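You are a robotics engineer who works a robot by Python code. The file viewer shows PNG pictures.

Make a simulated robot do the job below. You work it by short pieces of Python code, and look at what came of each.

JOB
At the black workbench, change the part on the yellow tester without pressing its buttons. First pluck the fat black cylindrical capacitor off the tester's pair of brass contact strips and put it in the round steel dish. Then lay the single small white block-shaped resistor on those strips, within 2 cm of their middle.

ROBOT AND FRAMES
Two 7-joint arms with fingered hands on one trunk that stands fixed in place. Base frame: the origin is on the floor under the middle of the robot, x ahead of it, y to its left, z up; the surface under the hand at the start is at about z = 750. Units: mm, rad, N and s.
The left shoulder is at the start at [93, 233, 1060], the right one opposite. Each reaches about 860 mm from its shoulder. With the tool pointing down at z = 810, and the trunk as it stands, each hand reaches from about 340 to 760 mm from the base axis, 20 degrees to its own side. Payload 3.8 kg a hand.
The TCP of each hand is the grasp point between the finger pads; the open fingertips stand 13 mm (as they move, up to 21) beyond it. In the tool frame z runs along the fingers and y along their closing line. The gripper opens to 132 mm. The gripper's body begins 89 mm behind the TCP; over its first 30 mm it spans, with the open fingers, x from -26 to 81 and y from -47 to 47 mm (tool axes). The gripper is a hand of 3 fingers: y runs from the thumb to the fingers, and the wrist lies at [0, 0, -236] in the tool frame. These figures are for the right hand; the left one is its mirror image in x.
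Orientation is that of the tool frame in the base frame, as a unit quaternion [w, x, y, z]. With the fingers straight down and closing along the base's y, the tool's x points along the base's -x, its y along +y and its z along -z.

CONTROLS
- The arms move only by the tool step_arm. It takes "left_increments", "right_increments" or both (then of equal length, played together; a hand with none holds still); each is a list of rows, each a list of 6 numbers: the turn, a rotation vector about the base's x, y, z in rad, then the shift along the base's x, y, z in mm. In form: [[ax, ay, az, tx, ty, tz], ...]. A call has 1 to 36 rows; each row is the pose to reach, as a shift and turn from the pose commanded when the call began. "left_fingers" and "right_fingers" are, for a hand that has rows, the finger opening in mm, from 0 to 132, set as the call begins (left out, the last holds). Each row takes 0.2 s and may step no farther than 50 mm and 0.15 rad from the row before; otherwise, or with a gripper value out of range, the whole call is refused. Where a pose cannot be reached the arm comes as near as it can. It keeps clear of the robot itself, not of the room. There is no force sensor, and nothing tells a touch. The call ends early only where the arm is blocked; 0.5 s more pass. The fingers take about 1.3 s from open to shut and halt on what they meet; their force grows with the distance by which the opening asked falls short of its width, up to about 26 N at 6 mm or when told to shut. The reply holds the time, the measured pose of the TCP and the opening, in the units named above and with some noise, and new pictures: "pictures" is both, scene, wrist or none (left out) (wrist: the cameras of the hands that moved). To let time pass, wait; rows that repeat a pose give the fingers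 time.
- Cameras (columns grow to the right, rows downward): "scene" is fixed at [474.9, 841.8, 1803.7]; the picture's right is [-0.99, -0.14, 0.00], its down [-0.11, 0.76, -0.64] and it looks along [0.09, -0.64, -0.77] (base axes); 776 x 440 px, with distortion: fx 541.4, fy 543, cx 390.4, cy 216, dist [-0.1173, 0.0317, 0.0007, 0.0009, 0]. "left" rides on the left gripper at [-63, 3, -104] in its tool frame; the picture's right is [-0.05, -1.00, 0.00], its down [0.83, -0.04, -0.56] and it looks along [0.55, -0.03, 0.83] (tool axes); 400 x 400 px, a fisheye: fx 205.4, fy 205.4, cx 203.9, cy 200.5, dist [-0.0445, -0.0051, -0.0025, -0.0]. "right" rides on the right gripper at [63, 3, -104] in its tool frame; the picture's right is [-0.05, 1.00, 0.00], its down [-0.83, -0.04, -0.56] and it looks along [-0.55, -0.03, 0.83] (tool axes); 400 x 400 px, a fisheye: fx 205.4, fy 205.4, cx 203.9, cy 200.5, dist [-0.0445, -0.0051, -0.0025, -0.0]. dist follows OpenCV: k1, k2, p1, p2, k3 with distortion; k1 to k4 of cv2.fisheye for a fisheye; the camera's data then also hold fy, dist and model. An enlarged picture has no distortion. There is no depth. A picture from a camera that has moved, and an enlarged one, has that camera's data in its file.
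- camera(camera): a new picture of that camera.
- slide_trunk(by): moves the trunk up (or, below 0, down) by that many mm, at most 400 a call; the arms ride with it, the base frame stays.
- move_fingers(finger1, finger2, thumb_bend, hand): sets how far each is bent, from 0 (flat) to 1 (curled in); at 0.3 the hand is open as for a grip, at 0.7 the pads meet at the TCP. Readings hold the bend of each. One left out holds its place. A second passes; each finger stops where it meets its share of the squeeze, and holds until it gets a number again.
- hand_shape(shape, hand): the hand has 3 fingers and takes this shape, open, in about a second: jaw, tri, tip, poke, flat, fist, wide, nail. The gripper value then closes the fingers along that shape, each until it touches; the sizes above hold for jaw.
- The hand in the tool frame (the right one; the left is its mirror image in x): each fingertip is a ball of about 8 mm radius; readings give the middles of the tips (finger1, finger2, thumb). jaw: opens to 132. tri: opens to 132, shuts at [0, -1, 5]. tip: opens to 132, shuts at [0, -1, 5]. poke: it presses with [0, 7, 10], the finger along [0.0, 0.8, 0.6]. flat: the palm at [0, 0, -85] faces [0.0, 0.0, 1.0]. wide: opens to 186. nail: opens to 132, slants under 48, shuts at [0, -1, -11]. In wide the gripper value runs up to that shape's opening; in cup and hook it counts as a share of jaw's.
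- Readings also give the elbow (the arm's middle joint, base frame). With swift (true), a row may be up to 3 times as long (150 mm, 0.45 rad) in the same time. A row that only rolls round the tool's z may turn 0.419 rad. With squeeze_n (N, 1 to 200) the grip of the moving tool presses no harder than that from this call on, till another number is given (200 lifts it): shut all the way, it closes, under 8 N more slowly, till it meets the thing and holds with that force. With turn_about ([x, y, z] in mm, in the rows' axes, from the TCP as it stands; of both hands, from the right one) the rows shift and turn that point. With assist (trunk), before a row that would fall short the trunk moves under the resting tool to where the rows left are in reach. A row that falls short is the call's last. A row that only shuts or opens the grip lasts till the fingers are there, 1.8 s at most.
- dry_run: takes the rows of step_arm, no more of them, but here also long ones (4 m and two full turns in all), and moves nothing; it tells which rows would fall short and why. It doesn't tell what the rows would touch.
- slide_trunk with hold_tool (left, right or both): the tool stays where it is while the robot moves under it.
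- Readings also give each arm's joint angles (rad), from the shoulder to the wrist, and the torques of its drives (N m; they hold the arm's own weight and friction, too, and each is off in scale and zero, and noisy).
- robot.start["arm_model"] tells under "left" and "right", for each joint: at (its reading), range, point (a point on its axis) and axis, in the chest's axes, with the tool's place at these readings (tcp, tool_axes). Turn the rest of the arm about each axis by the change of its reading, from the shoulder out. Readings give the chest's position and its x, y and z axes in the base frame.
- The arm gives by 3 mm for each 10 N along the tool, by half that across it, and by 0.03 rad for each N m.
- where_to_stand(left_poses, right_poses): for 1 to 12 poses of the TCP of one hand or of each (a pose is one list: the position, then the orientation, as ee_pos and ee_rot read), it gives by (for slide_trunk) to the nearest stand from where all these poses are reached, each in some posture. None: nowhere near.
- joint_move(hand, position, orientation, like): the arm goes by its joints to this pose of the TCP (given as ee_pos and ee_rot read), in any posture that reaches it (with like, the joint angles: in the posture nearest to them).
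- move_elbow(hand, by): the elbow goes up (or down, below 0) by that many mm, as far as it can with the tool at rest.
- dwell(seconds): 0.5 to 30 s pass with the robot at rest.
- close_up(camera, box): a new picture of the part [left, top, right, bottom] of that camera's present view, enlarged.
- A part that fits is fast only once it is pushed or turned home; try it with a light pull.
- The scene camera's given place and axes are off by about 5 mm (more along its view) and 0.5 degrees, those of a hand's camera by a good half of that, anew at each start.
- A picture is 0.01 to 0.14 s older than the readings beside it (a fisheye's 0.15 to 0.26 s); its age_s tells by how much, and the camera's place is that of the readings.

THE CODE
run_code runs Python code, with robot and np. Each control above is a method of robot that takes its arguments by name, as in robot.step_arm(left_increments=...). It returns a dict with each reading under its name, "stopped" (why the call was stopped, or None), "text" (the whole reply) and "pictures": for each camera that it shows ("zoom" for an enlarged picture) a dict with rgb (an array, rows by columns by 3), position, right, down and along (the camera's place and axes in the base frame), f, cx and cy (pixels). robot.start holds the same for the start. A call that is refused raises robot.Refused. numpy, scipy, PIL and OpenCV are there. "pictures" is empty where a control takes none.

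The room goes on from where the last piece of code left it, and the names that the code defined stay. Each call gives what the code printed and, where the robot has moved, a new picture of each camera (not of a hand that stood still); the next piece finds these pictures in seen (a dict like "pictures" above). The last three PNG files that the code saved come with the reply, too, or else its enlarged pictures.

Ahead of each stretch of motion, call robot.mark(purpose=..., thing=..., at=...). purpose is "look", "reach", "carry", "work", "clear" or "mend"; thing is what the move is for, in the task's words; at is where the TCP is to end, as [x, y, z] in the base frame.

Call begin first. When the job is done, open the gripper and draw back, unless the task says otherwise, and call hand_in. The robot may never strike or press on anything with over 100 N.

Request:
begin()

```text
The code runs in /workdir/runs/start0.
t: 0.0
left_ee_pos: [312.2, 201.1, 1093.5]
left_ee_rot: [-0.001, 0.0, 1.0, -0.001]
left_gripper_width: 132.1
left_shape: jaw
left_bend: [0.3, 0.3, 0.3]
left_fingertips: [[-11.9, 74.4, 5.1], [11.9, 73.9, 5.2], [0.1, -75.2, 2.9]]
left_joint angles: [2.295, 1.401, -0.773, 2.147, -0.763, 2.011, -0.021]
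left_joint torques: [8.14, 0.35, 5.21, -3.51, 0.0, 0.21, -0.05]
left_elbow: [286.3, 465.2, 1185.4]
right_ee_pos: [435.0, -60.5, 1060.8]
right_ee_rot: [-0.001, 0.0, 1.0, 0.001]
right_gripper_width: 131.9
right_shape: jaw
right_bend: [0.3, 0.3, 0.3]
right_fingertips: [[12.1, 74.1, 4.8], [-12.0, 73.9, 4.6], [0.0, -75.1, 4.2]]
right_joint angles: [2.258, 0.871, -0.922, 1.717, 1.951, -2.011, -0.077]
right_joint torques: [16.09, 2.74, 6.98, -1.44, 0.02, 0.08, 0.01]
right_elbow: [387.3, -322.4, 1160.9]
trunk travel left (down, up): [-350.0, 132.0]
chest position: [46.7, 0.4, 1048.7]
chest axes: [[0.874, 0.0, -0.4859], [0.0, 1.0, 0.0], [0.4859, 0.0, 0.874]]
at 0 s; pictures: scene, right, left
```

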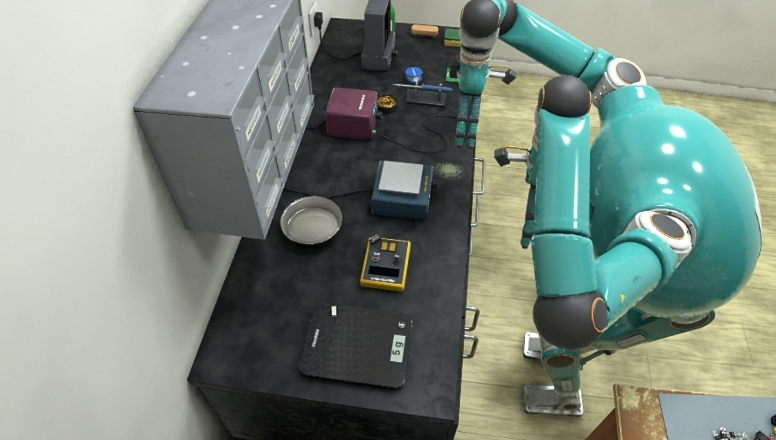

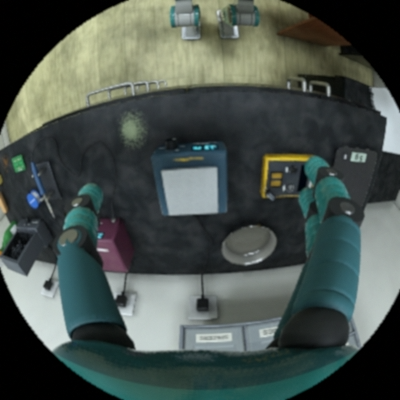

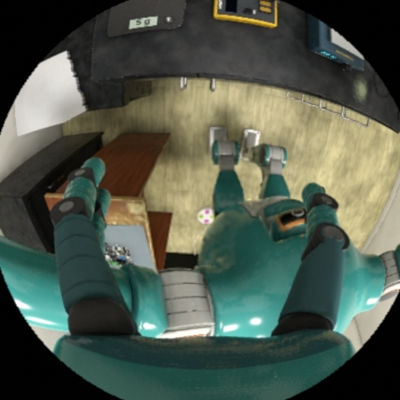

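```python
import json
print(robot.start.keys())
for k,v in robot.start['pictures'].items():
    print(k,{a:(b if a!='rgb' else b.shape) for a,b in v.items()})
print(robot.start['arm_model'])
from PIL import Image
def save(p,name):
    Image.fromarray(p['rgb']).save(name)
z1=robot.close_up(camera='scene',box=[345,220,425,300])
save(z1['pictures']['zoom'],'z1.png')
z2=robot.close_up(camera='scene',box=[290,285,420,395])
save(z2['pictures']['zoom'],'z2.png')
z3=robot.close_up(camera='right',box=[245,135,325,215])
save(z3['pictures']['zoom'],'z3.png')
print(z1['text'])
print({a:(b if a!='rgb' else b.shape) for a,b in z1['pictures']['zoom'].items()})
```

```text
dict_keys(['stopped', 'text', 't', 'left_ee_pos', 'left_ee_rot', 'left_gripper_width', 'left_shape', 'left_bend', 'left_fingertips', 'left_joint angles', 'left_joint torques', 'left_elbow', 'right_ee_pos', 'right_ee_rot', 'right_gripper_width', 'right_shape', 'right_bend', 'right_fingertips', 'right_joint angles', 'right_joint torques', 'right_elbow', 'trunk travel left (down, up)', 'chest position', 'chest axes', 'pictures', 'arm_model'])
scene {'position': array([ 474.9,  841.8, 1803.7]), 'right': array([-0.9897, -0.1432,  0.    ]), 'down': array([-0.1097,  0.7583, -0.6426]), 'along': array([ 0.092 , -0.636 , -0.7662]), 'f': 541.4, 'cx': 390.4, 'cy': 216.0, 'fy': 543.0, 'dist': array([-0.1173,  0.0317,  0.0007,  0.0009,  0.    ]), 'model': 'radial', 'age_s': 0.041, 'rgb': (440, 776, 3)}
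right {'position': array([ 371.7,  -58.2, 1165.1]), 'right': array([ 5.180e-02,  9.987e-01, -2.000e-04]), 'down': array([ 0.8303, -0.043 ,  0.5556]), 'along': array([ 0.5549, -0.0289, -0.8314]), 'f': 205.4, 'cx': 203.9, 'cy': 200.5, 'fy': 205.4, 'dist': array([-0.0445, -0.0051, -0.0025, -0.    ]), 'model': 'fisheye', 'age_s': 0.185, 'rgb': (400, 400, 3)}
left {'position': array([ 376. ,  206.4, 1197.2]), 'right': array([ 5.300e-02, -9.986e-01,  6.000e-04]), 'down': array([-0.83  , -0.0437,  0.556 ]), 'along': array([-0.5552, -0.0301, -0.8311]), 'f': 205.4, 'cx': 203.9, 'cy': 200.5, 'fy': 205.4, 'dist': array([-0.0445, -0.0051, -0.0025, -0.    ]), 'model': 'fisheye', 'age_s': 0.209, 'rgb': (400, 400, 3)}
{'left': {'at': [2.29441, 1.40202, -0.77336, 2.14728, -0.76253, 2.00992, -0.02059], 'range': [[-1.15192, 2.96706], [-0.40143, 2.56563], [-2.56563, 2.56563], [0.03491, 2.51327], [-2.86234, 2.86234], [-2.00713, 2.00713], [-3.00197, 3.00197]], 'point': [[20.0, 173.9, 0.0], [35.3, 232.9, 32.4], [68.0, 306.8, 85.5], [144.2, 462.0, 233.6], [134.4, 385.4, 296.7], [95.9, 202.4, 374.1], [122.6, 202.3, 326.0]], 'axis': [[0.0, -0.9553, -0.2955], [-0.6621, -0.2215, 0.716], [-0.3386, -0.7639, -0.5494], [0.9409, -0.279, -0.1919], [0.1902, 0.9043, -0.3823], [0.8739, 0.0215, 0.4857], [-0.4858, 0.0015, 0.8741]], 'slides': [False, False, False, False, False, False, False], 'tcp': [210.7, 202.1, 167.5], 'tool_axes': [[-0.8741, -0.0009, -0.4858], [0.0, 1.0, -0.0017], [0.4858, -0.0015, -0.8741]]}, 'right': {'at': [2.25898, 0.87092, -0.92171, 1.7181, 1.9511, -2.00992, -0.07645], 'range': [[-1.15192, 2.96706], [-0.40143, 2.56563], [-2.56563, 2.56563], [0.03491, 2.51327], [-2.86234, 2.86234], [-2.00713, 2.00713], [-3.00197, 3.00197]], 'point': [[20.0, -173.9, 0.0], [35.8, -233.1, 31.9], [98.6, -267.7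, 96.7], [243.8, -323.2, 263.0], [248.6, -244.0, 323.4], [219.0, -61.4, 405.5], [245.7, -61.4, 357.4]], 'axis': [[0.0, -0.9553, 0.2955], [0.6352, -0.2282, -0.7379], [0.6499, -0.3583, 0.6703], [-0.7583, -0.3654, 0.5399], [-0.1463, 0.9024, 0.4053], [0.8714, -0.0764, 0.4846], [0.486, 0.0, -0.874]], 'slides': [False, False, False, False, False, False, False], 'tcp': [333.9, -61.3, 198.9], 'tool_axes': [[-0.874, 0.0, -0.486], [0.0, 1.0, 0.0], [0.486, 0.0, -0.874]]}}
5.53 times; it has an f, cx and cy of its own
{'position': array([ 474.9,  841.8, 1803.7]), 'right': array([-0.9897, -0.1432,  0.    ]), 'down': array([-0.1097,  0.7583, -0.6426]), 'along': array([ 0.092 , -0.636 , -0.7662]), 'f': 2991.4, 'cx': 418.0, 'cy': -21.9, 'age_s': 0.041, 'rgb': (443, 776, 3)}
at 0 s; pictures: z1.png, z2.png, z3.png
```

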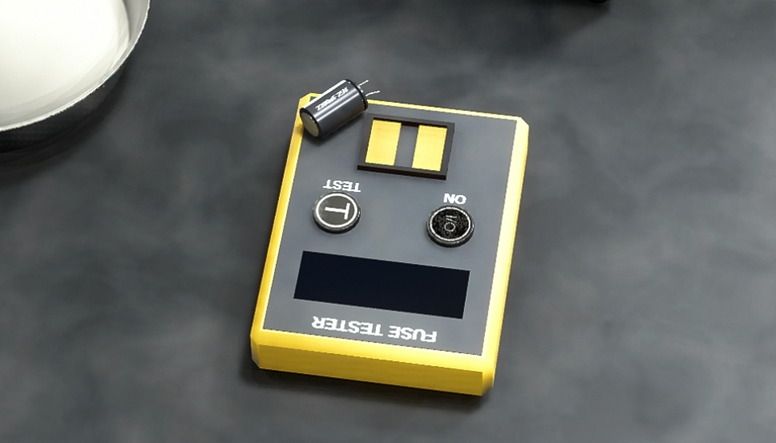

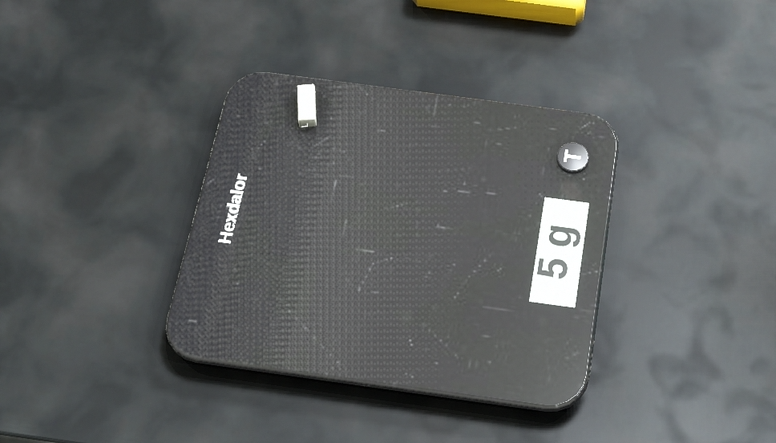

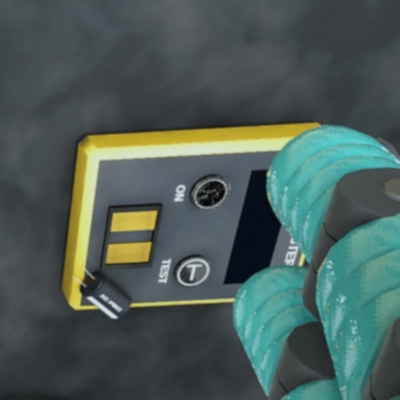

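```python
import cv2
def zoom(cam,box,name,scale=1):
    r=robot.close_up(camera=cam,box=box)
    p=r['pictures']['zoom']
    im=Image.fromarray(p['rgb'])
    if scale!=1: im=im.resize((im.width*scale,im.height*scale),Image.LANCZOS)
    im.save(name)
    print(name,r['text'],{a:(b if a!='rgb' else b.shape) for a,b in p.items()})
    return p
zs_cap=zoom('scene',[360,225,400,265],'a.png')
zr_cap=zoom('right',[255,170,295,210],'b.png',2)
zs_res=zoom('scene',[314,291,354,331],'c.png')
```

```text
a.png 11.07 times; it has an f, cx and cy of its own {'position': array([ 474.9,  841.8, 1803.7]), 'right': array([-0.9897, -0.1432,  0.    ]), 'down': array([-0.1097,  0.7583, -0.6426]), 'along': array([ 0.092 , -0.636 , -0.7662]), 'f': 5995.9, 'cx': 503.7, 'cy': -99.3, 'age_s': 0.041, 'rgb': (443, 776, 3)}
b.png 7.26 times; it has an f, cx and cy of its own {'position': array([ 371.7,  -58.2, 1165.1]), 'right': array([ 5.180e-02,  9.987e-01, -2.000e-04]), 'down': array([ 0.8303, -0.043 ,  0.5556]), 'along': array([ 0.5549, -0.0289, -0.8314]), 'f': 1492.2, 'cx': -351.7, 'cy': 283.3, 'age_s': 0.185, 'rgb': (400, 400, 3)}
c.png 10.93 times; it has an f, cx and cy of its own {'position': array([ 474.9,  841.8, 1803.7]), 'right': array([-0.9897, -0.1432,  0.    ]), 'down': array([-0.1097,  0.7583, -0.6426]), 'along': array([ 0.092 , -0.636 , -0.7662]), 'f': 5917.8, 'cx': 1008.5, 'cy': -819.9, 'age_s': 0.041, 'rgb': (443, 776, 3)}
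at 0 s; pictures: a.png, b.png, c.png
```

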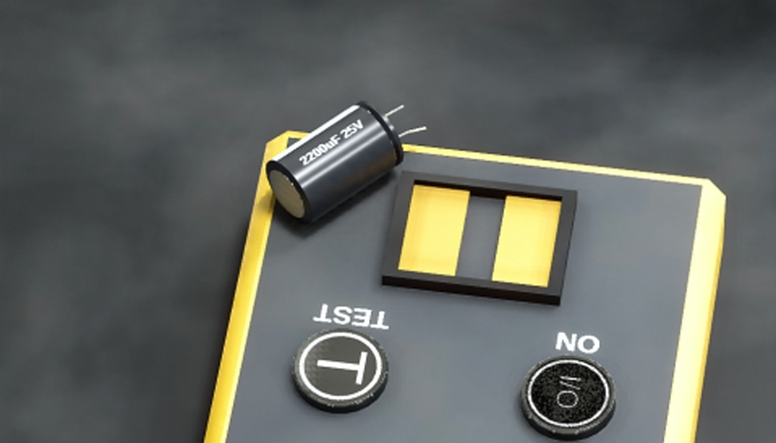

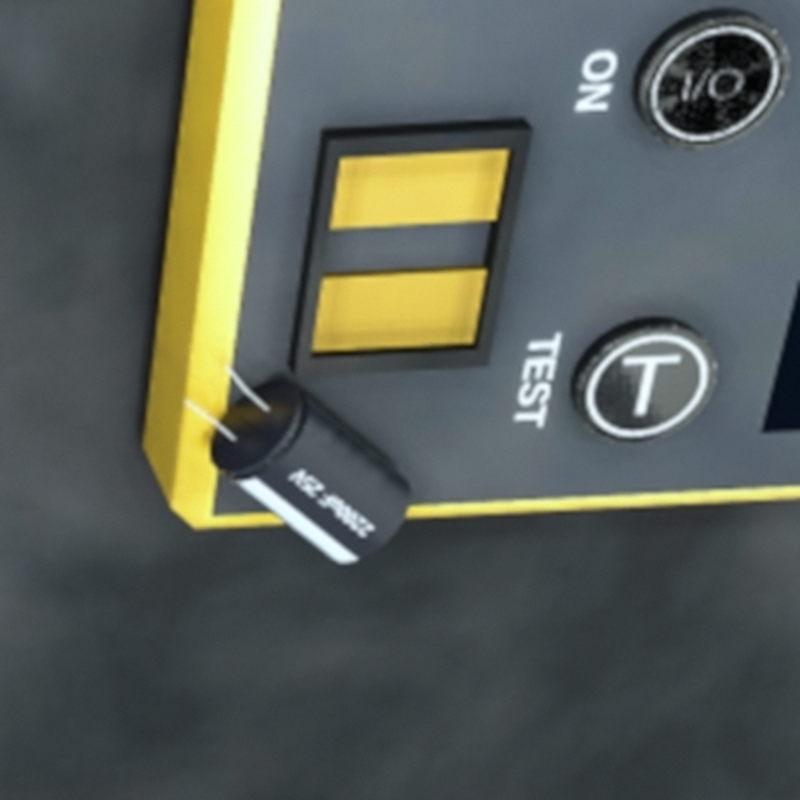

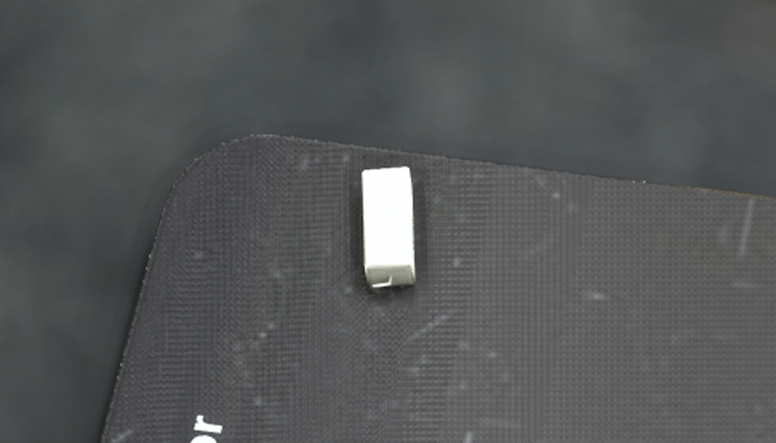

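```python
def ray(p,u,v,s=1):
    if s!=1: u=(u+0.5)/s-0.5; v=(v+0.5)/s-0.5
    m=p.get('model')
    if m=='fisheye':
        K=np.array([[p['f'],0,p['cx']],[0,p['fy'],p['cy']],[0,0,1.]])
        x,y=cv2.fisheye.undistortPoints(np.array([[[u,v]]],float),K,np.array(p['dist'],float))[0,0]
    elif m=='radial':
        K=np.array([[p['f'],0,p['cx']],[0,p['fy'],p['cy']],[0,0,1.]])
        x,y=cv2.undistortPoints(np.array([[[u,v]]],float),K,np.array(p['dist'],float))[0,0]
    else:
        x=(u-p['cx'])/p['f']; y=(v-p['cy'])/p['f']
    d=x*np.array(p['right'])+y*np.array(p['down'])+np.array(p['along'])
    return np.array(p['position'],float),d/np.linalg.norm(d)
def tri(*rays):
    A=np.zeros((3,3));b=np.zeros(3)
    for o,d in rays:
        M=np.eye(3)-np.outer(d,d);A+=M;b+=M@o
    X=np.linalg.solve(A,b)
    return X.round(1),[round(float(np.linalg.norm(np.cross(X-o,d))),1) for o,d in rays]
def onz(r,z):
    o,d=r; return (o+d*(z-o[2])/d[2]).round(1)
def proj(p,X,s=1):
    v=np.array(X,float)-p['position']
    c=np.array([v@p['right'],v@p['down'],v@p['along']])
    m=p.get('model')
    if m=='fisheye':
        K=np.array([[p['f'],0,p['cx']],[0,p['fy'],p['cy']],[0,0,1.]])
        uv=cv2.fisheye.distortPoints(np.array([[c[:2]/c[2]]]),K,np.array(p['dist'],float))[0,0]
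    elif m=='radial':
        K=np.array([[p['f'],0,p['cx']],[0,p['fy'],p['cy']],[0,0,1.]])
        uv=cv2.projectPoints(c[None],np.zeros(3),np.zeros(3),K,np.array(p['dist'],float))[0][0,0]
    else:
        uv=np.array([p['f']*c[0]/c[2]+p['cx'],p['f']*c[1]/c[2]+p['cy']])
    return (uv+0.5)*s-0.5
pairs={'f--':((578,190),(323,129)),'f-+':((561,296),(531,127)),'f++':((381,276),(489,364)),'f+-':((403,171),(294,371)),
'TEST':((340,366),(647,385)),'ON':((568,393),(714,83)),'lead1':((404,106),(186,402)),'lead2':((426,128),(227,367)),
'text2':((303,162),(370,532)),'textV':((361,124),(293,474))}
for k,(a,b) in pairs.items():
    print(k,*tri(ray(zs_cap,*a),ray(zr_cap,*b,2)))
zs_dish=zoom('scene',[270,185,350,255],'a.png')
zr_dish=zoom('right',[210,210,290,280],'b.png',2)
zl=zoom('left',[90,0,290,80],'c.png',2)
```

```text
f-- [565.6  75.  783.1] [5.0, 5.0]
f-+ [565.7 103.7 784.3] [4.5, 4.5]
f++ [604.  104.3 784.3] [4.5, 4.5]
f+- [603.9  75.9 783.8] [4.4, 4.4]
TEST [608.8 128.3 784.2] [4.5, 4.5]
ON [560.6 128.  784.1] [4.8, 4.8]
lead1 [606.5  59.9 786.1] [4.0, 4.0]
lead2 [600.8  65.2 786.2] [4.0, 4.0]
text2 [623.9  86.2 796.8] [4.0, 4.0]
textV [613.5  73.8 796.1] [4.0, 4.0]
a.png 6.29 times; it has an f, cx and cy of its own {'position': array([ 474.9,  841.8, 1803.7]), 'right': array([-0.9897, -0.1432,  0.    ]), 'down': array([-0.1097,  0.7583, -0.6426]), 'along': array([ 0.092 , -0.636 , -0.7662]), 'f': 3405.9, 'cx': 896.5, 'cy': 196.0, 'age_s': 0.041, 'rgb': (443, 776, 3)}
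b.png 4.31 times; it has an f, cx and cy of its own {'position': array([ 371.7,  -58.2, 1165.1]), 'right': array([ 5.180e-02,  9.987e-01, -2.000e-04]), 'down': array([ 0.8303, -0.043 ,  0.5556]), 'along': array([ 0.5549, -0.0289, -0.8314]), 'f': 885.6, 'cx': -26.3, 'cy': -17.4, 'age_s': 0.185, 'rgb': (400, 400, 3)}
c.png 0.45 times; it has an f, cx and cy of its own {'position': array([ 376. ,  206.4, 1197.2]), 'right': array([ 5.300e-02, -9.986e-01,  6.000e-04]), 'down': array([-0.83  , -0.0437,  0.556 ]), 'along': array([-0.5552, -0.0301, -0.8311]), 'f': 93.2, 'cx': 199.8, 'cy': 199.8, 'age_s': 0.209, 'rgb': (400, 400, 3)}
at 0 s; pictures: a.png, b.png, c.png
```

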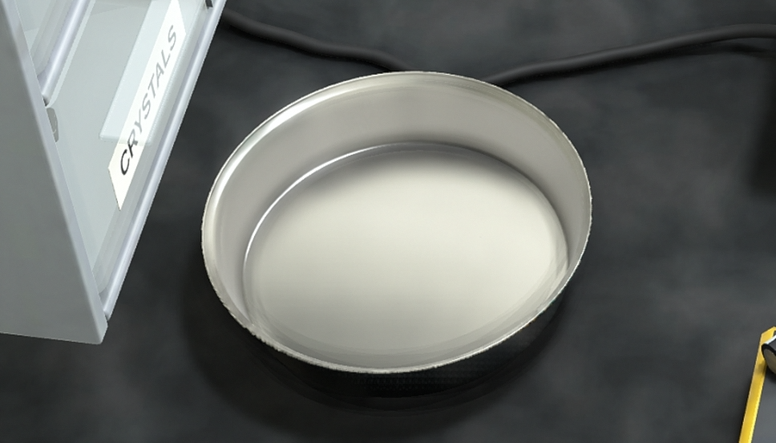

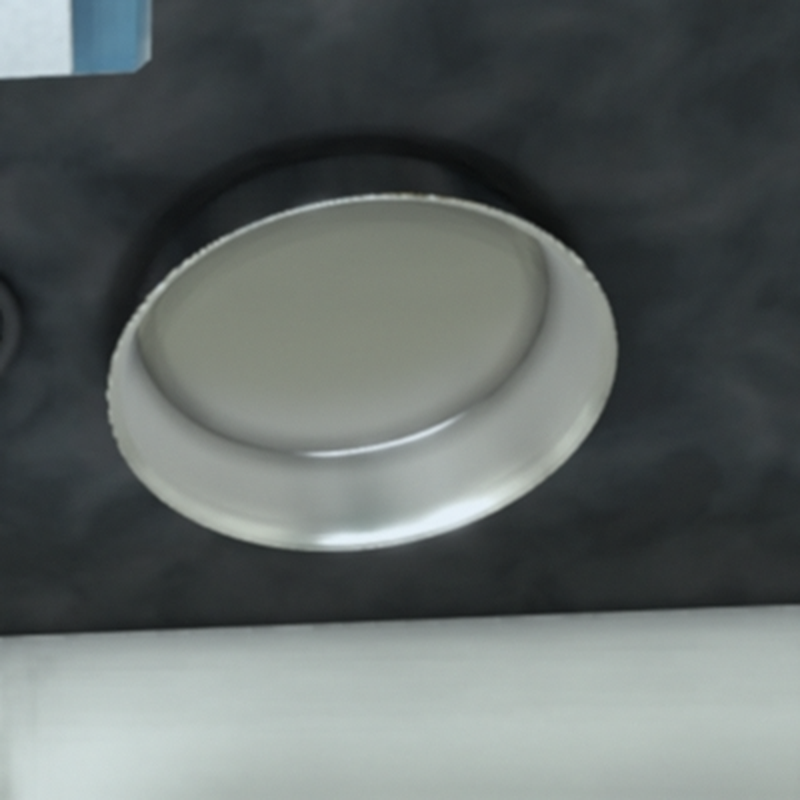

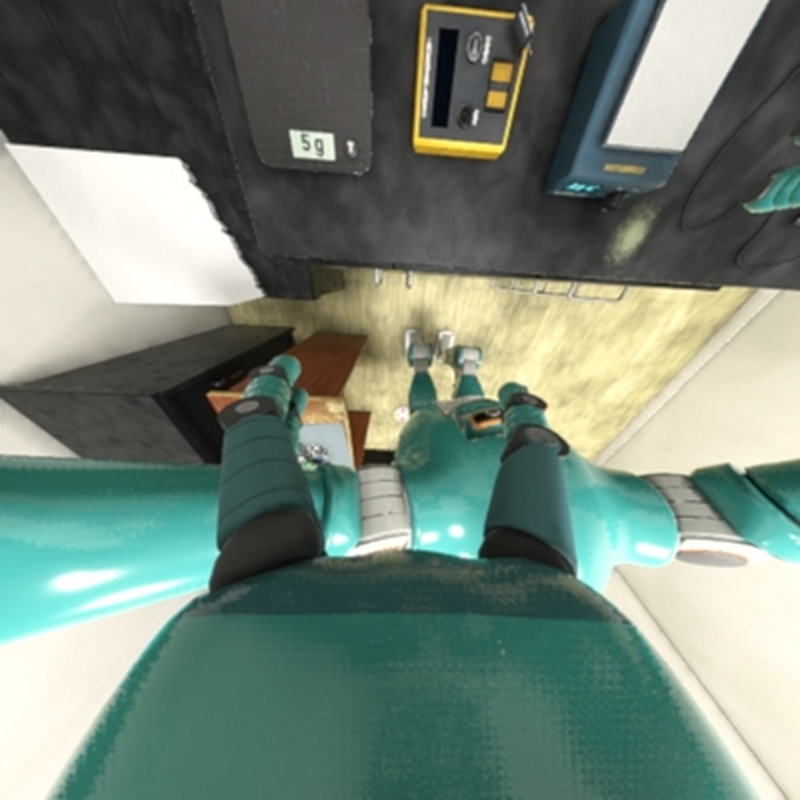

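```python
from scipy.optimize import least_squares
ps=[(202,240),(591,205),(420,71),(380,372),(246,335),(545,308),(265,122),(550,121)]
pr=[(108,400),(617,350),(380,194),(330,551),(200,252),(585,265),(540,478),(170,503)]
def fitc(P):
    f=lambda q:np.linalg.norm(P[:,:2]-q[:2],axis=1)-q[2]
    s=least_squares(f,[*P[:,:2].mean(0),60]);return s.x.round(1),np.abs(s.fun).max().round(1)
for z in (770,780,790):
    print(z,fitc(np.array([onz(ray(zs_dish,*p),z) for p in ps])),fitc(np.array([onz(ray(zr_dish,*p,2),z) for p in pr])))
for z in (760,770,780):
    print('res',z,[onz(ray(zs_res,*p),z) for p in [(362,170),(409,167),(413,264),(365,267)]])
zs_cab=zoom('scene',[120,0,380,260],'a.png',2)
zr_cab=zoom('right',[160,270,330,380],'b.png',2)
Image.fromarray(robot.start['pictures']['right']['rgb']).resize((1200,1200),Image.LANCZOS).save('c.png')
```

```text
770 (array([792.7,  22.9,  76.7]), np.float64(1.5)) (array([803. ,  50.8,  80.2]), np.float64(1.2))
780 (array([789.6,  30.8,  76. ]), np.float64(1.5)) (array([792.1,  48. ,  78.2]), np.float64(1.2))
790 (array([786.5,  38.7,  75.3]), np.float64(1.5)) (array([781.1,  45.3,  76.1]), np.float64(1.1))
res 760 [array([692. , 252.3, 760. ]), array([682.8, 250.2, 760. ]), array([677.4, 271.8, 760. ]), array([686.7, 273.9, 760. ])]
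res 770 [array([690. , 257.9, 770. ]), array([680.8, 255.9, 770. ]), array([675.5, 277.3, 770. ]), array([684.7, 279.3, 770. ])]
res 780 [array([687.9, 263.6, 780. ]), array([678.8, 261.6, 780. ]), array([673.5, 282.8, 780. ]), array([682.7, 284.7, 780. ])]
a.png 1.63 times; it has an f, cx and cy of its own {'position': array([ 474.9,  841.8, 1803.7]), 'right': array([-0.9897, -0.1432,  0.    ]), 'down': array([-0.1097,  0.7583, -0.6426]), 'along': array([ 0.092 , -0.636 , -0.7662]), 'f': 882.3, 'cx': 628.1, 'cy': 368.8, 'age_s': 0.041, 'rgb': (443, 776, 3)}
b.png 0.79 times; it has an f, cx and cy of its own {'position': array([ 371.7,  -58.2, 1165.1]), 'right': array([ 5.180e-02,  9.987e-01, -2.000e-04]), 'down': array([ 0.8303, -0.043 ,  0.5556]), 'along': array([ 0.5549, -0.0289, -0.8314]), 'f': 161.8, 'cx': 52.8, 'cy': 52.8, 'age_s': 0.185, 'rgb': (400, 400, 3)}
at 0 s; pictures: a.png, b.png, c.png
```

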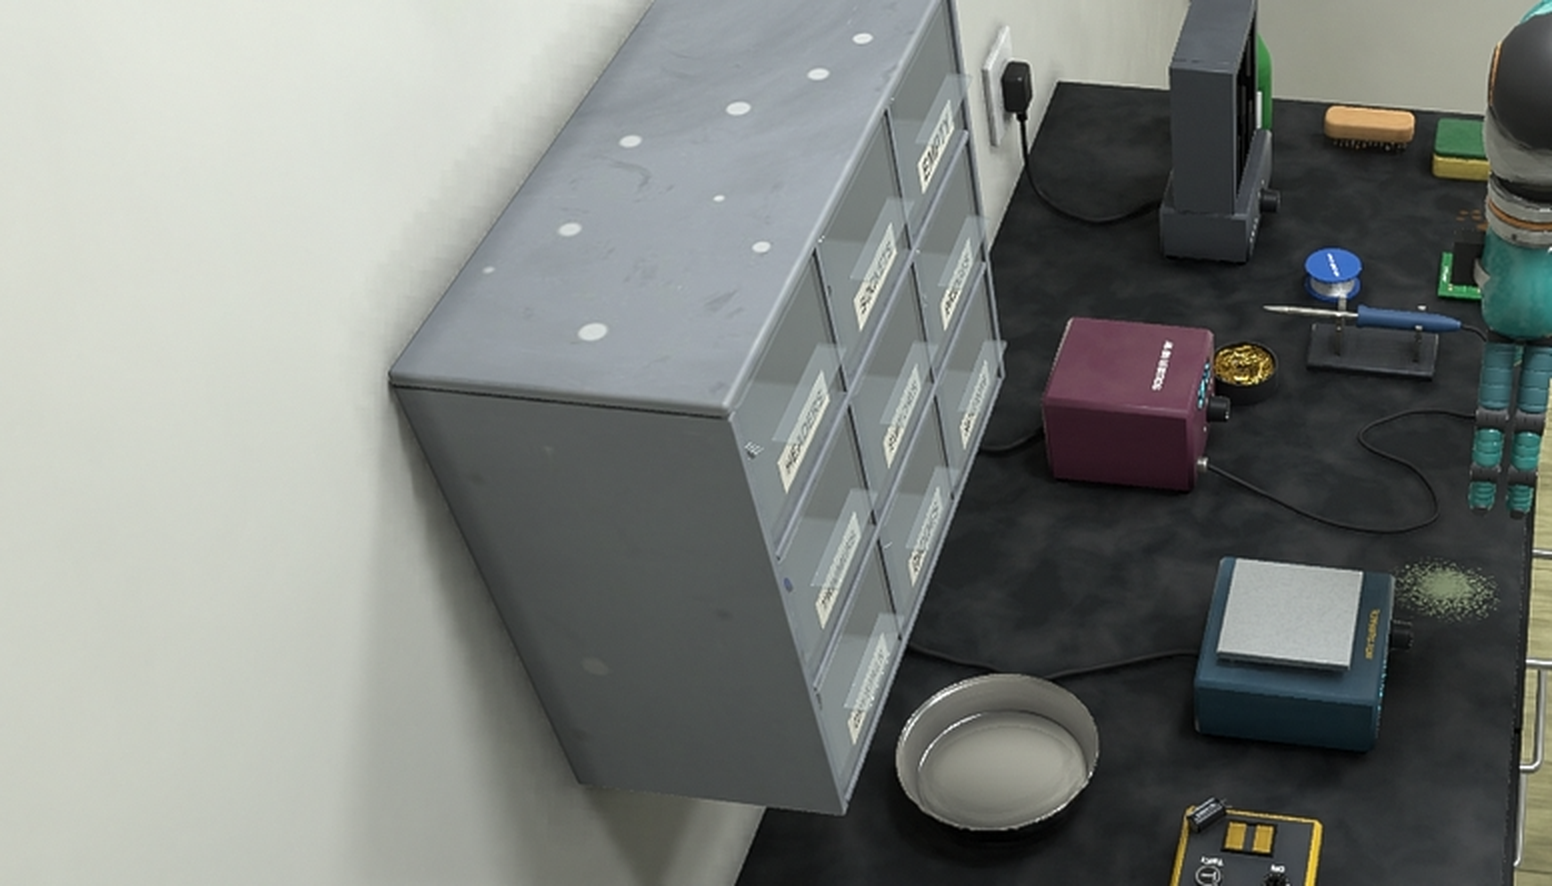

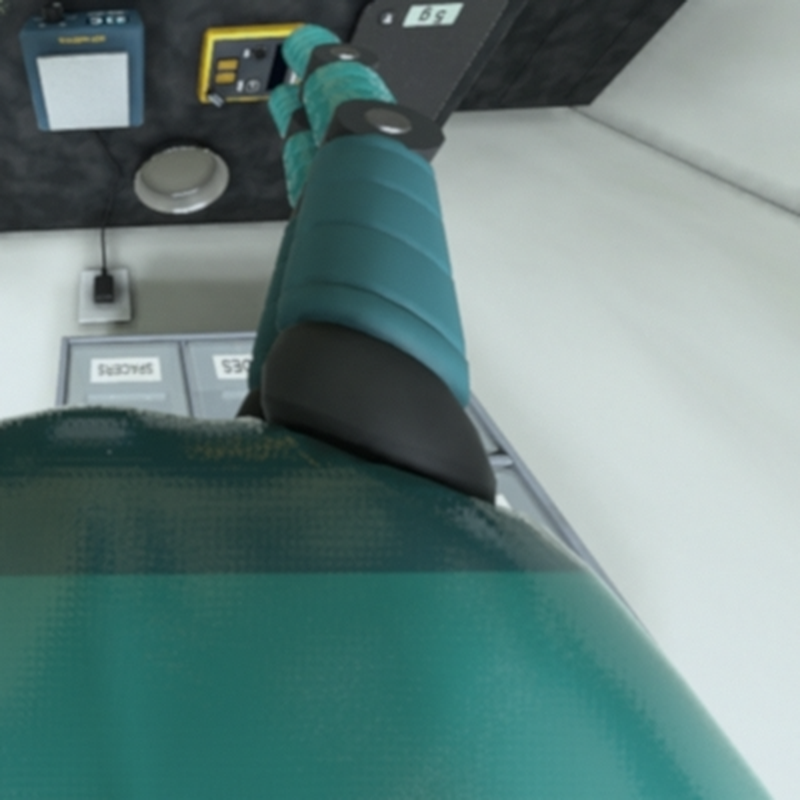

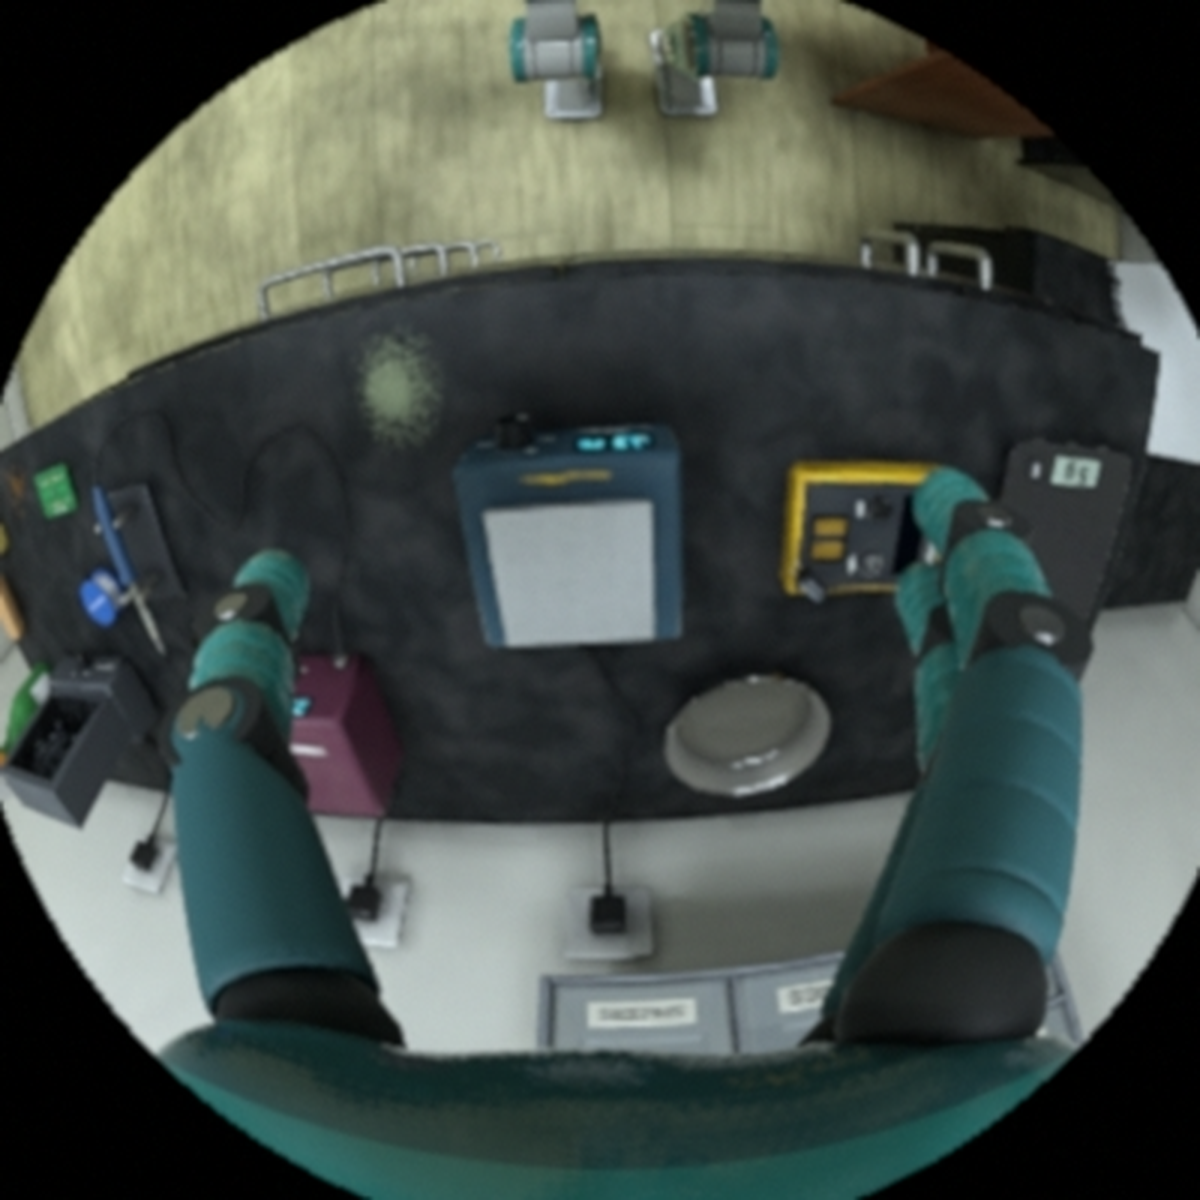

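```python
R0=robot.start['pictures']['right'];S0=robot.start['pictures']['scene'];L0=robot.start['pictures']['left']
print('cab -y corner',tri(ray(zs_cab,1003,376,2),ray(zr_cab,62,337,2)))
print('cab +y corner',tri(ray(zs_cab,845,814,2),ray(R0,1052,945,3)))
print('wall base',onz(ray(zs_cab,750,850,2),750),onz(ray(zs_cab,1058,83,2),750), onz(ray(R0,600,822,3),750))
for z in (1000,1050,1100): print(z,onz(ray(zs_cab,1003,376,2),z),onz(ray(zs_cab,845,814,2),z),onz(ray(zs_cab,582,783,2),z))
for z in (1300,1350,1400): print(z,onz(ray(zs_cab,730,416,2),z),onz(ray(zs_cab,390,380,2),z))
print('hotplate', tri(ray(zs_cab,1218,660,2),ray(R0,655,638,3)),tri(ray(zs_cab,1350,667,2),ray(R0,652,500,3)))
zl_t=zoom('left',[205,0,285,30],'a.png',2)
zl_s=zoom('left',[120,0,195,40],'b.png',2)
zr_s=zoom('right',[330,140,385,195],'c.png',2)
```

```text
cab -y corner (array([ 799.2, -131.7, 1002.3]), [0.3, 0.3])
cab +y corner (array([ 791.3,  281.8, 1041.7]), [13.3, 13.3])
wall base [957.  127.8 750. ] [ 962.5 -958.3  750. ] [ 947.6 -102.6  750. ]
1000 [ 800.3 -135.1 1000. ] [ 797.   264.7 1000. ] [ 955.2  264.7 1000. ]
1050 [ 780.   -74.3 1050. ] [ 777.   300.6 1050. ] [ 925.3  300.6 1050. ]
1100 [ 759.8  -13.5 1100. ] [ 757.   336.5 1100. ] [ 895.4  336.5 1100. ]
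1300 [ 791.2  273.9 1300. ] [ 950.5  271.7 1300. ]
1350 [ 759.8  330.2 1350. ] [ 903.3  328.3 1350. ]
1400 [ 728.4  386.6 1400. ] [ 856.1  384.9 1400. ]
hotplate (array([631.7, -42.6, 823.7]), [0.9, 0.9]) (array([529.1, -44.1, 827.4]), [4.5, 4.5])
a.png 0.91 times; it has an f, cx and cy of its own {'position': array([ 376. ,  206.4, 1197.2]), 'right': array([ 5.300e-02, -9.986e-01,  6.000e-04]), 'down': array([-0.83  , -0.0437,  0.556 ]), 'along': array([-0.5552, -0.0301, -0.8311]), 'f': 187.2, 'cx': -1.6, 'cy': 401.2, 'age_s': 0.209, 'rgb': (400, 400, 3)}
b.png 0.93 times; it has an f, cx and cy of its own {'position': array([ 376. ,  206.4, 1197.2]), 'right': array([ 5.300e-02, -9.986e-01,  6.000e-04]), 'down': array([-0.83  , -0.0437,  0.556 ]), 'along': array([-0.5552, -0.0301, -0.8311]), 'f': 191.8, 'cx': 411.0, 'cy': 411.0, 'age_s': 0.209, 'rgb': (400, 400, 3)}
c.png 2.84 times; it has an f, cx and cy of its own {'position': array([ 371.7,  -58.2, 1165.1]), 'right': array([ 5.180e-02,  9.987e-01, -2.000e-04]), 'down': array([ 0.8303, -0.043 ,  0.5556]), 'along': array([ 0.5549, -0.0289, -0.8314]), 'f': 584.0, 'cx': -422.1, 'cy': 346.4, 'age_s': 0.185, 'rgb': (400, 400, 3)}
at 0 s; pictures: a.png, b.png, c.png
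```

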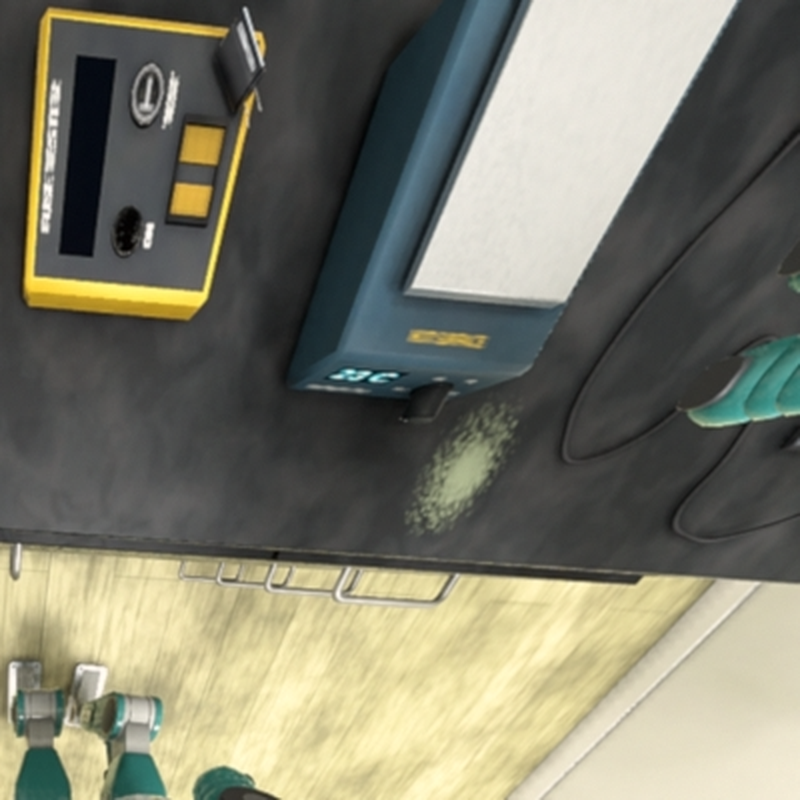

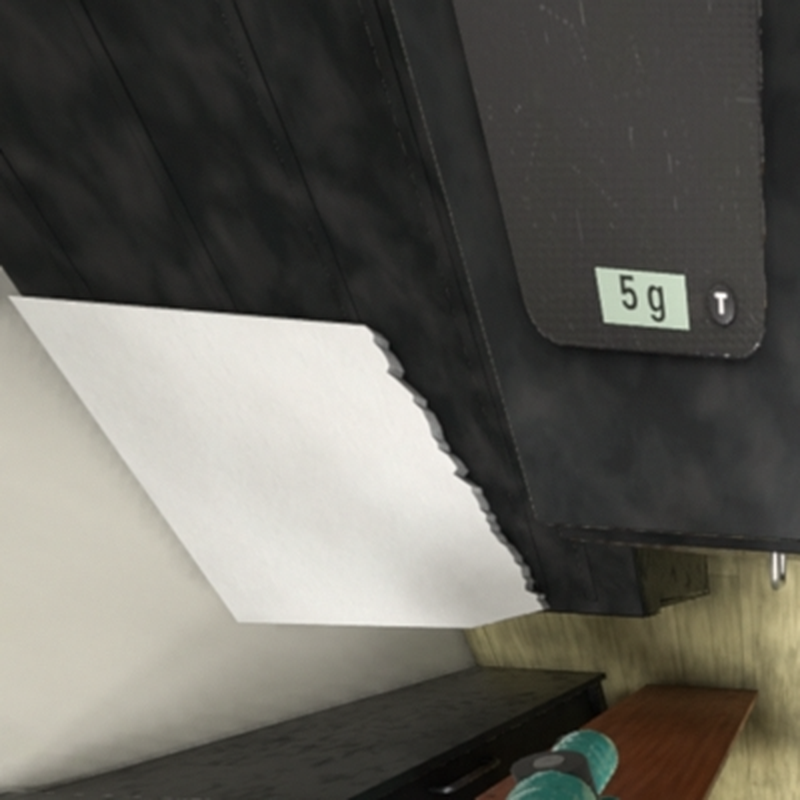

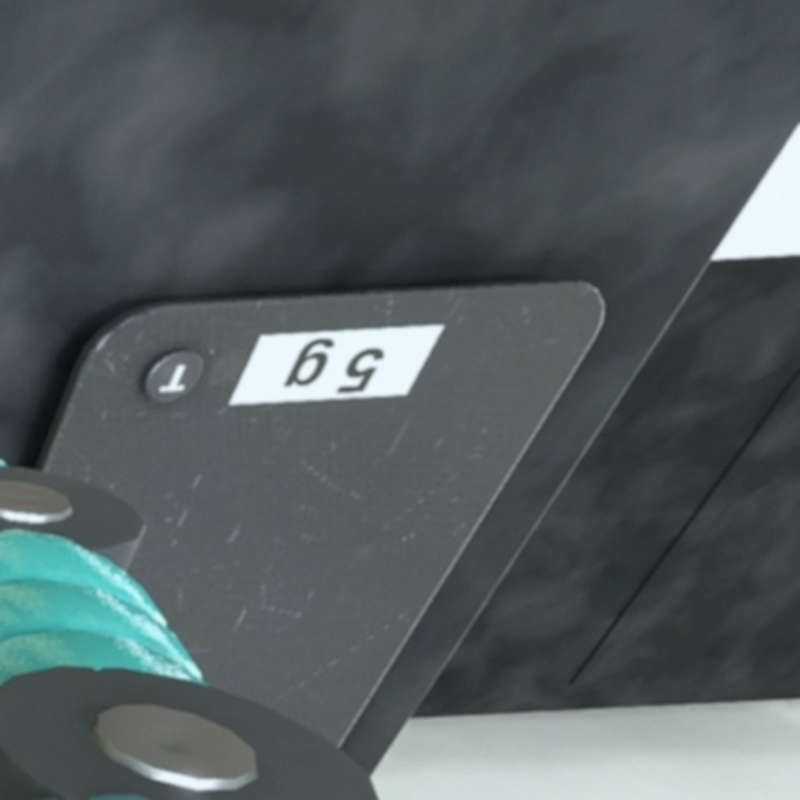

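```python
zs_sc=z2['pictures']['zoom']
for k,(l,r,s) in {'++':((596,267),(408,395),(529,301)),'+-':((686,275),(229,404),(545,198)),'--':((689,330),(261,334),(589,202)),'-+':((604,323),(445,323),(576,307))}.items():
    print('disp',k,tri(ray(zl_s,*l,2),ray(zr_s,*r,2),ray(zs_sc,*s)),tri(ray(zl_s,*l,2),ray(zr_s,*r,2)))
for k,l in {'f++':(184,115),'f+-':(228,118),'f--':(207,227),'f-+':(165,222),'TEST':(147,93),'ON':(126,230)}.items():
    a,b=pairs[k]
    print(k,tri(ray(zl_t,*l,2),ray(zr_cap,*b,2),ray(zs_cap,*a)),tri(ray(zl_t,*l,2),ray(zr_cap,*b,2)))
# capacitor silhouette
print('scene ends',onz(ray(zs_cap,286,194),788),onz(ray(zs_cap,380,133),788))
print('right ends',onz(ray(zr_cap,256,427,2),788),onz(ray(zr_cap,368,512,2),788))
from scipy.spatial.transform import Rotation as Rot
def q2R(q): return Rot.from_quat([q[1],q[2],q[3],q[0]])
def R2q(R):
    x,y,z,w=R.as_quat(); return [float(w),float(x),float(y),float(z)]
Rdown=Rot.from_matrix(np.diag([-1.,1,-1]))
def ori(yaw,tilt=0,tdir=0):
    # yaw (deg) about base z from the start orientation; tilt: fingers point toward base direction tdir
    t=np.radians(tdir); ax=np.array([np.sin(t),-np.cos(t),0])
    return Rot.from_rotvec(ax*np.radians(tilt))*Rot.from_euler('z',yaw,degrees=True)*Rdown
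print(ori(0,25,0).as_matrix().round(2))
st=robot.start
def rel(p0,R0_,p,R): return [*map(float,(R*R0_.inv()).as_rotvec()),*map(float,np.array(p)-p0)]
p0=np.array(st['left_ee_pos']);Rs=q2R(st['left_ee_rot'])
seq=[([616,78,880],ori(50)),([616,78,790],ori(50)),([616,78,840],ori(50)),([765,48,830],ori(50,27,-15)),([765,48,765],ori(50,27,-15)),([740,60,850],ori(50,27,-15)),([683,268,850],ori(104)),([683,268,772],ori(104)),([683,268,840],ori(104)),([585,90,840],ori(0)),([585,90,786],ori(0))]
r=robot.dry_run(left_increments=[rel(p0,Rs,p,R) for p,R in seq]);print(r['text'])
```

```text
disp ++ (array([538.1, 368.3, 770.5]), [1.6, 4.7, 6.3]) (array([534.7, 368.5, 770.8]), [1.5, 1.5])
disp +- (array([538.4, 308.4, 769.3]), [1.5, 4.6, 6.0]) (array([534.8, 308.1, 770.6]), [1.4, 1.4])
disp -- (array([514. , 308.3, 770. ]), [2.4, 4.8, 6.9]) (array([511.2, 310.1, 767.9]), [1.4, 1.4])
disp -+ (array([513.4, 368.3, 770.4]), [2.1, 4.9, 6.6]) (array([511. , 370.7, 767.7]), [1.7, 1.7])
f++ (array([602.8, 104.7, 782.6]), [3.6, 2.8, 6.3]) (array([599.8, 106. , 782.2]), [0.5, 0.5])
f+- (array([603.1,  76.8, 782. ]), [3.6, 2.7, 6.2]) (array([601.5,  78.5, 779.3]), [0.3, 0.3])
f-- (array([564.6,  75.6, 781.4]), [3.4, 3.4, 6.7]) (array([561.9,  77.1, 779.8]), [0.0, 0.0])
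f-+ (array([564.5, 104.4, 782.8]), [3.5, 2.8, 6.3]) (array([562.1, 105.8, 781.3]), [0.3, 0.3])
TEST (array([607.9, 128.8, 782.8]), [3.1, 3.0, 6.0]) (array([605.1, 130.1, 782.1]), [0.1, 0.1])
ON (array([559.6, 128.9, 782.8]), [3.2, 3.2, 6.4]) (array([557.4, 130.5, 780.6]), [0.1, 0.1])
scene ends [631.   85.8 788. ] [613.8  66.7 788. ]
right ends [605.9  71.1 788. ] [621.8  89.8 788. ]
[[-0.91  0.    0.42]
 [ 0.    1.    0.  ]
 [-0.42  0.   -0.91]]
every row is in reach
left fingertips at the last pose, as now bent (base frame): [[597.0, 165.0, 781.0], [573.0, 165.0, 781.0], [585.0, 16.0, 782.0]]
at 0 s; pictures: scene
```

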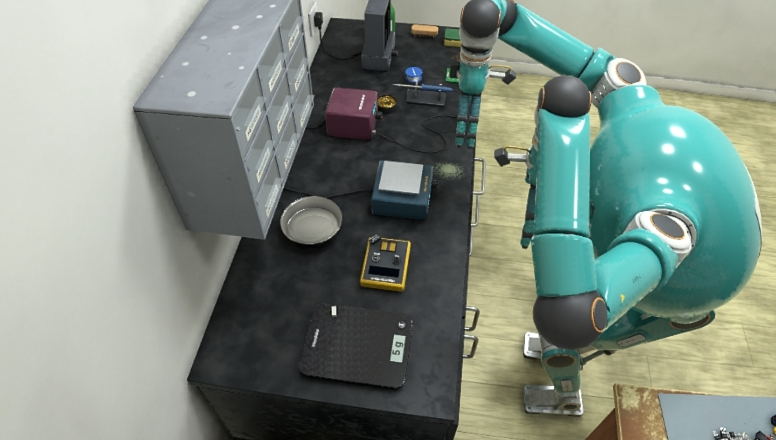

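```python
from scipy.interpolate import CubicSpline, PchipInterpolator
cmd={'p':np.array(st['left_ee_pos'],float),'R':Rdown}
def plan(wps,vmax=42,wmax=0.12,nmin=2,ease=True):
    P=[cmd['p']]+[np.array(p,float) for p,R in wps]
    Rv=[np.zeros(3)]+[(R*cmd['R'].inv()).as_rotvec() for p,R in wps]
    X=np.hstack([np.array(Rv),np.array(P)-cmd['p']])
    d=[max(np.linalg.norm(X[i+1,3:]-X[i,3:])/vmax,np.linalg.norm(X[i+1,:3]-X[i,:3])/wmax,1e-3) for i in range(len(X)-1)]
    s=np.r_[0,np.cumsum(d)]
    f=PchipInterpolator(s,X) if len(X)>2 else (lambda t:np.outer(t/s[-1],X[1]))
    for n in range(nmin,37):
        u=np.arange(1,n+1)/n
        if ease: u=0.35*u+0.65*(0.5-0.5*np.cos(np.pi*u))
        rows=f(u*s[-1]); A=np.vstack([np.zeros(6),rows])
        dp=np.linalg.norm(np.diff(A[:,3:],axis=0),axis=1).max()
        dr=max((Rot.from_rotvec(A[i+1,:3])*Rot.from_rotvec(A[i,:3]).inv()).magnitude() for i in range(n))
        if dp<=vmax and dr<=wmax: return rows
    raise Exception('too long')
def show(r):
    print({k:r[k] for k in ('t','stopped','left_ee_pos','left_ee_rot','left_gripper_width','left_bend','left_fingertips','left_joint angles','left_elbow','chest position') if k in r})
def go(wps,fingers=None,vmax=42,wmax=0.12,nmin=2,ease=True,**kw):
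    global last
    rows=plan(wps,vmax,wmax,nmin,ease)
    a=dict(left_increments=rows.tolist(),**kw)
    if fingers is not None:a['left_fingers']=fingers
    last=r=robot.step_arm(**a)
    cmd['p']=np.array(wps[-1][0],float);cmd['R']=wps[-1][1]
    print(len(rows),'rows');show(r)
    print('err',(np.array(r['left_ee_pos'])-cmd['p']).round(1),np.degrees((q2R(r['left_ee_rot'])*cmd['R'].inv()).as_rotvec()).round(2))
    return r
robot.mark(purpose='reach',thing='fat black cylindrical capacitor',at=[613.5,80,787])
r=robot.hand_shape(shape='nail',hand='left');print(r['text'])
r=go([([520,135,985],ori(30)),([613.5,80,845],ori(48.7))],fingers=30,pictures='both')
print(r['text'])
```

```text
t: 0.9
left_ee_pos: [312.2, 201.0, 1093.5]
left_ee_rot: [-0.001, 0.0, 1.0, -0.001]
left_gripper_width: 132.1
left_shape: nail
left_bend: [0.3, 0.3, 0.3]
left_fingertips: [[-11.9, 74.4, 5.1], [11.9, 73.9, 5.2], [0.1, -75.2, 2.9]]
left_joint angles: [2.295, 1.401, -0.773, 2.147, -0.763, 2.011, -0.021]
left_joint torques: [8.16, 0.34, 5.15, -3.45, 0.0, 0.22, -0.05]
left_elbow: [286.3, 465.2, 1185.4]
right_ee_pos: [435.0, -60.5, 1060.8]
right_ee_rot: [-0.001, 0.0, 1.0, 0.001]
right_gripper_width: 131.9
right_shape: jaw
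right_bend: [0.3, 0.3, 0.3]
right_fingertips: [[12.1, 74.1, 4.8], [-12.0, 73.9, 4.6], [0.0, -75.1, 4.2]]
right_joint angles: [2.258, 0.871, -0.922, 1.717, 1.951, -2.011, -0.077]
right_joint torques: [15.58, 2.6, 7.14, -1.47, 0.08, 0.08, 0.01]
right_elbow: [387.3, -322.4, 1160.9]
trunk travel left (down, up): [-350.0, 132.0]
chest position: [46.7, 0.4, 1048.7]
chest axes: [[0.874, 0.0, -0.4859], [0.0, 1.0, 0.0], [0.4859, 0.0, 0.874]]
14 rows
{'t': 4.1, 'stopped': None, 'left_ee_pos': [613.9, 79.6, 845.0], 'left_ee_rot': [0.001, -0.412, 0.911, -0.001], 'left_gripper_width': 30.8, 'left_bend': [0.65, 0.65, 0.5], 'left_fingertips': [[-12.3, 22.7, -11.6], [12.4, 22.5, -10.0], [-0.4, -23.7, -12.2]], 'left_joint angles': [2.079, 0.756, -1.389, 1.22, -1.461, 1.546, 0.197], 'left_elbow': [410.9, 298.8, 1085.5], 'chest position': [46.9, 0.3, 1048.2]}
err [ 0.4 -0.4  0. ] [-0.06 -0.15 -0.03]
t: 4.1
left_ee_pos: [613.9, 79.6, 845.0]
left_ee_rot: [0.001, -0.412, 0.911, -0.001]
left_gripper_width: 30.8
left_shape: nail
left_bend: [0.65, 0.65, 0.5]
left_fingertips: [[-12.3, 22.7, -11.6], [12.4, 22.5, -10.0], [-0.4, -23.7, -12.2]]
left_joint angles: [2.079, 0.756, -1.389, 1.22, -1.461, 1.546, 0.197]
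left_joint torques: [16.63, 4.89, 7.73, -0.62, -0.1, 0.13, 0.02]
left_elbow: [410.9, 298.8, 1085.5]
right_ee_pos: [435.1, -60.6, 1060.8]
right_ee_rot: [-0.001, 0.0, 1.0, 0.001]
right_gripper_width: 131.9
right_shape: jaw
right_bend: [0.3, 0.3, 0.3]
right_fingertips: [[12.1, 74.1, 4.8], [-12.0, 73.9, 4.6], [0.0, -75.1, 4.2]]
right_joint angles: [2.26, 0.871, -0.922, 1.717, 1.951, -2.011, -0.077]
right_joint torques: [15.26, 2.4, 7.35, -1.33, 0.09, 0.11, 0.05]
right_elbow: [385.7, -323.7, 1159.8]
left joints allow a turn about the tool's z of: [3.142, -2.793]
trunk travel left (down, up): [-350.0, 132.0]
chest position: [46.9, 0.3, 1048.2]
chest axes: [[0.8736, 0.0001, -0.4866], [0.0, 1.0, 0.0001], [0.4866, -0.0001, 0.8736]]
at 4 s; pictures: scene, left
```

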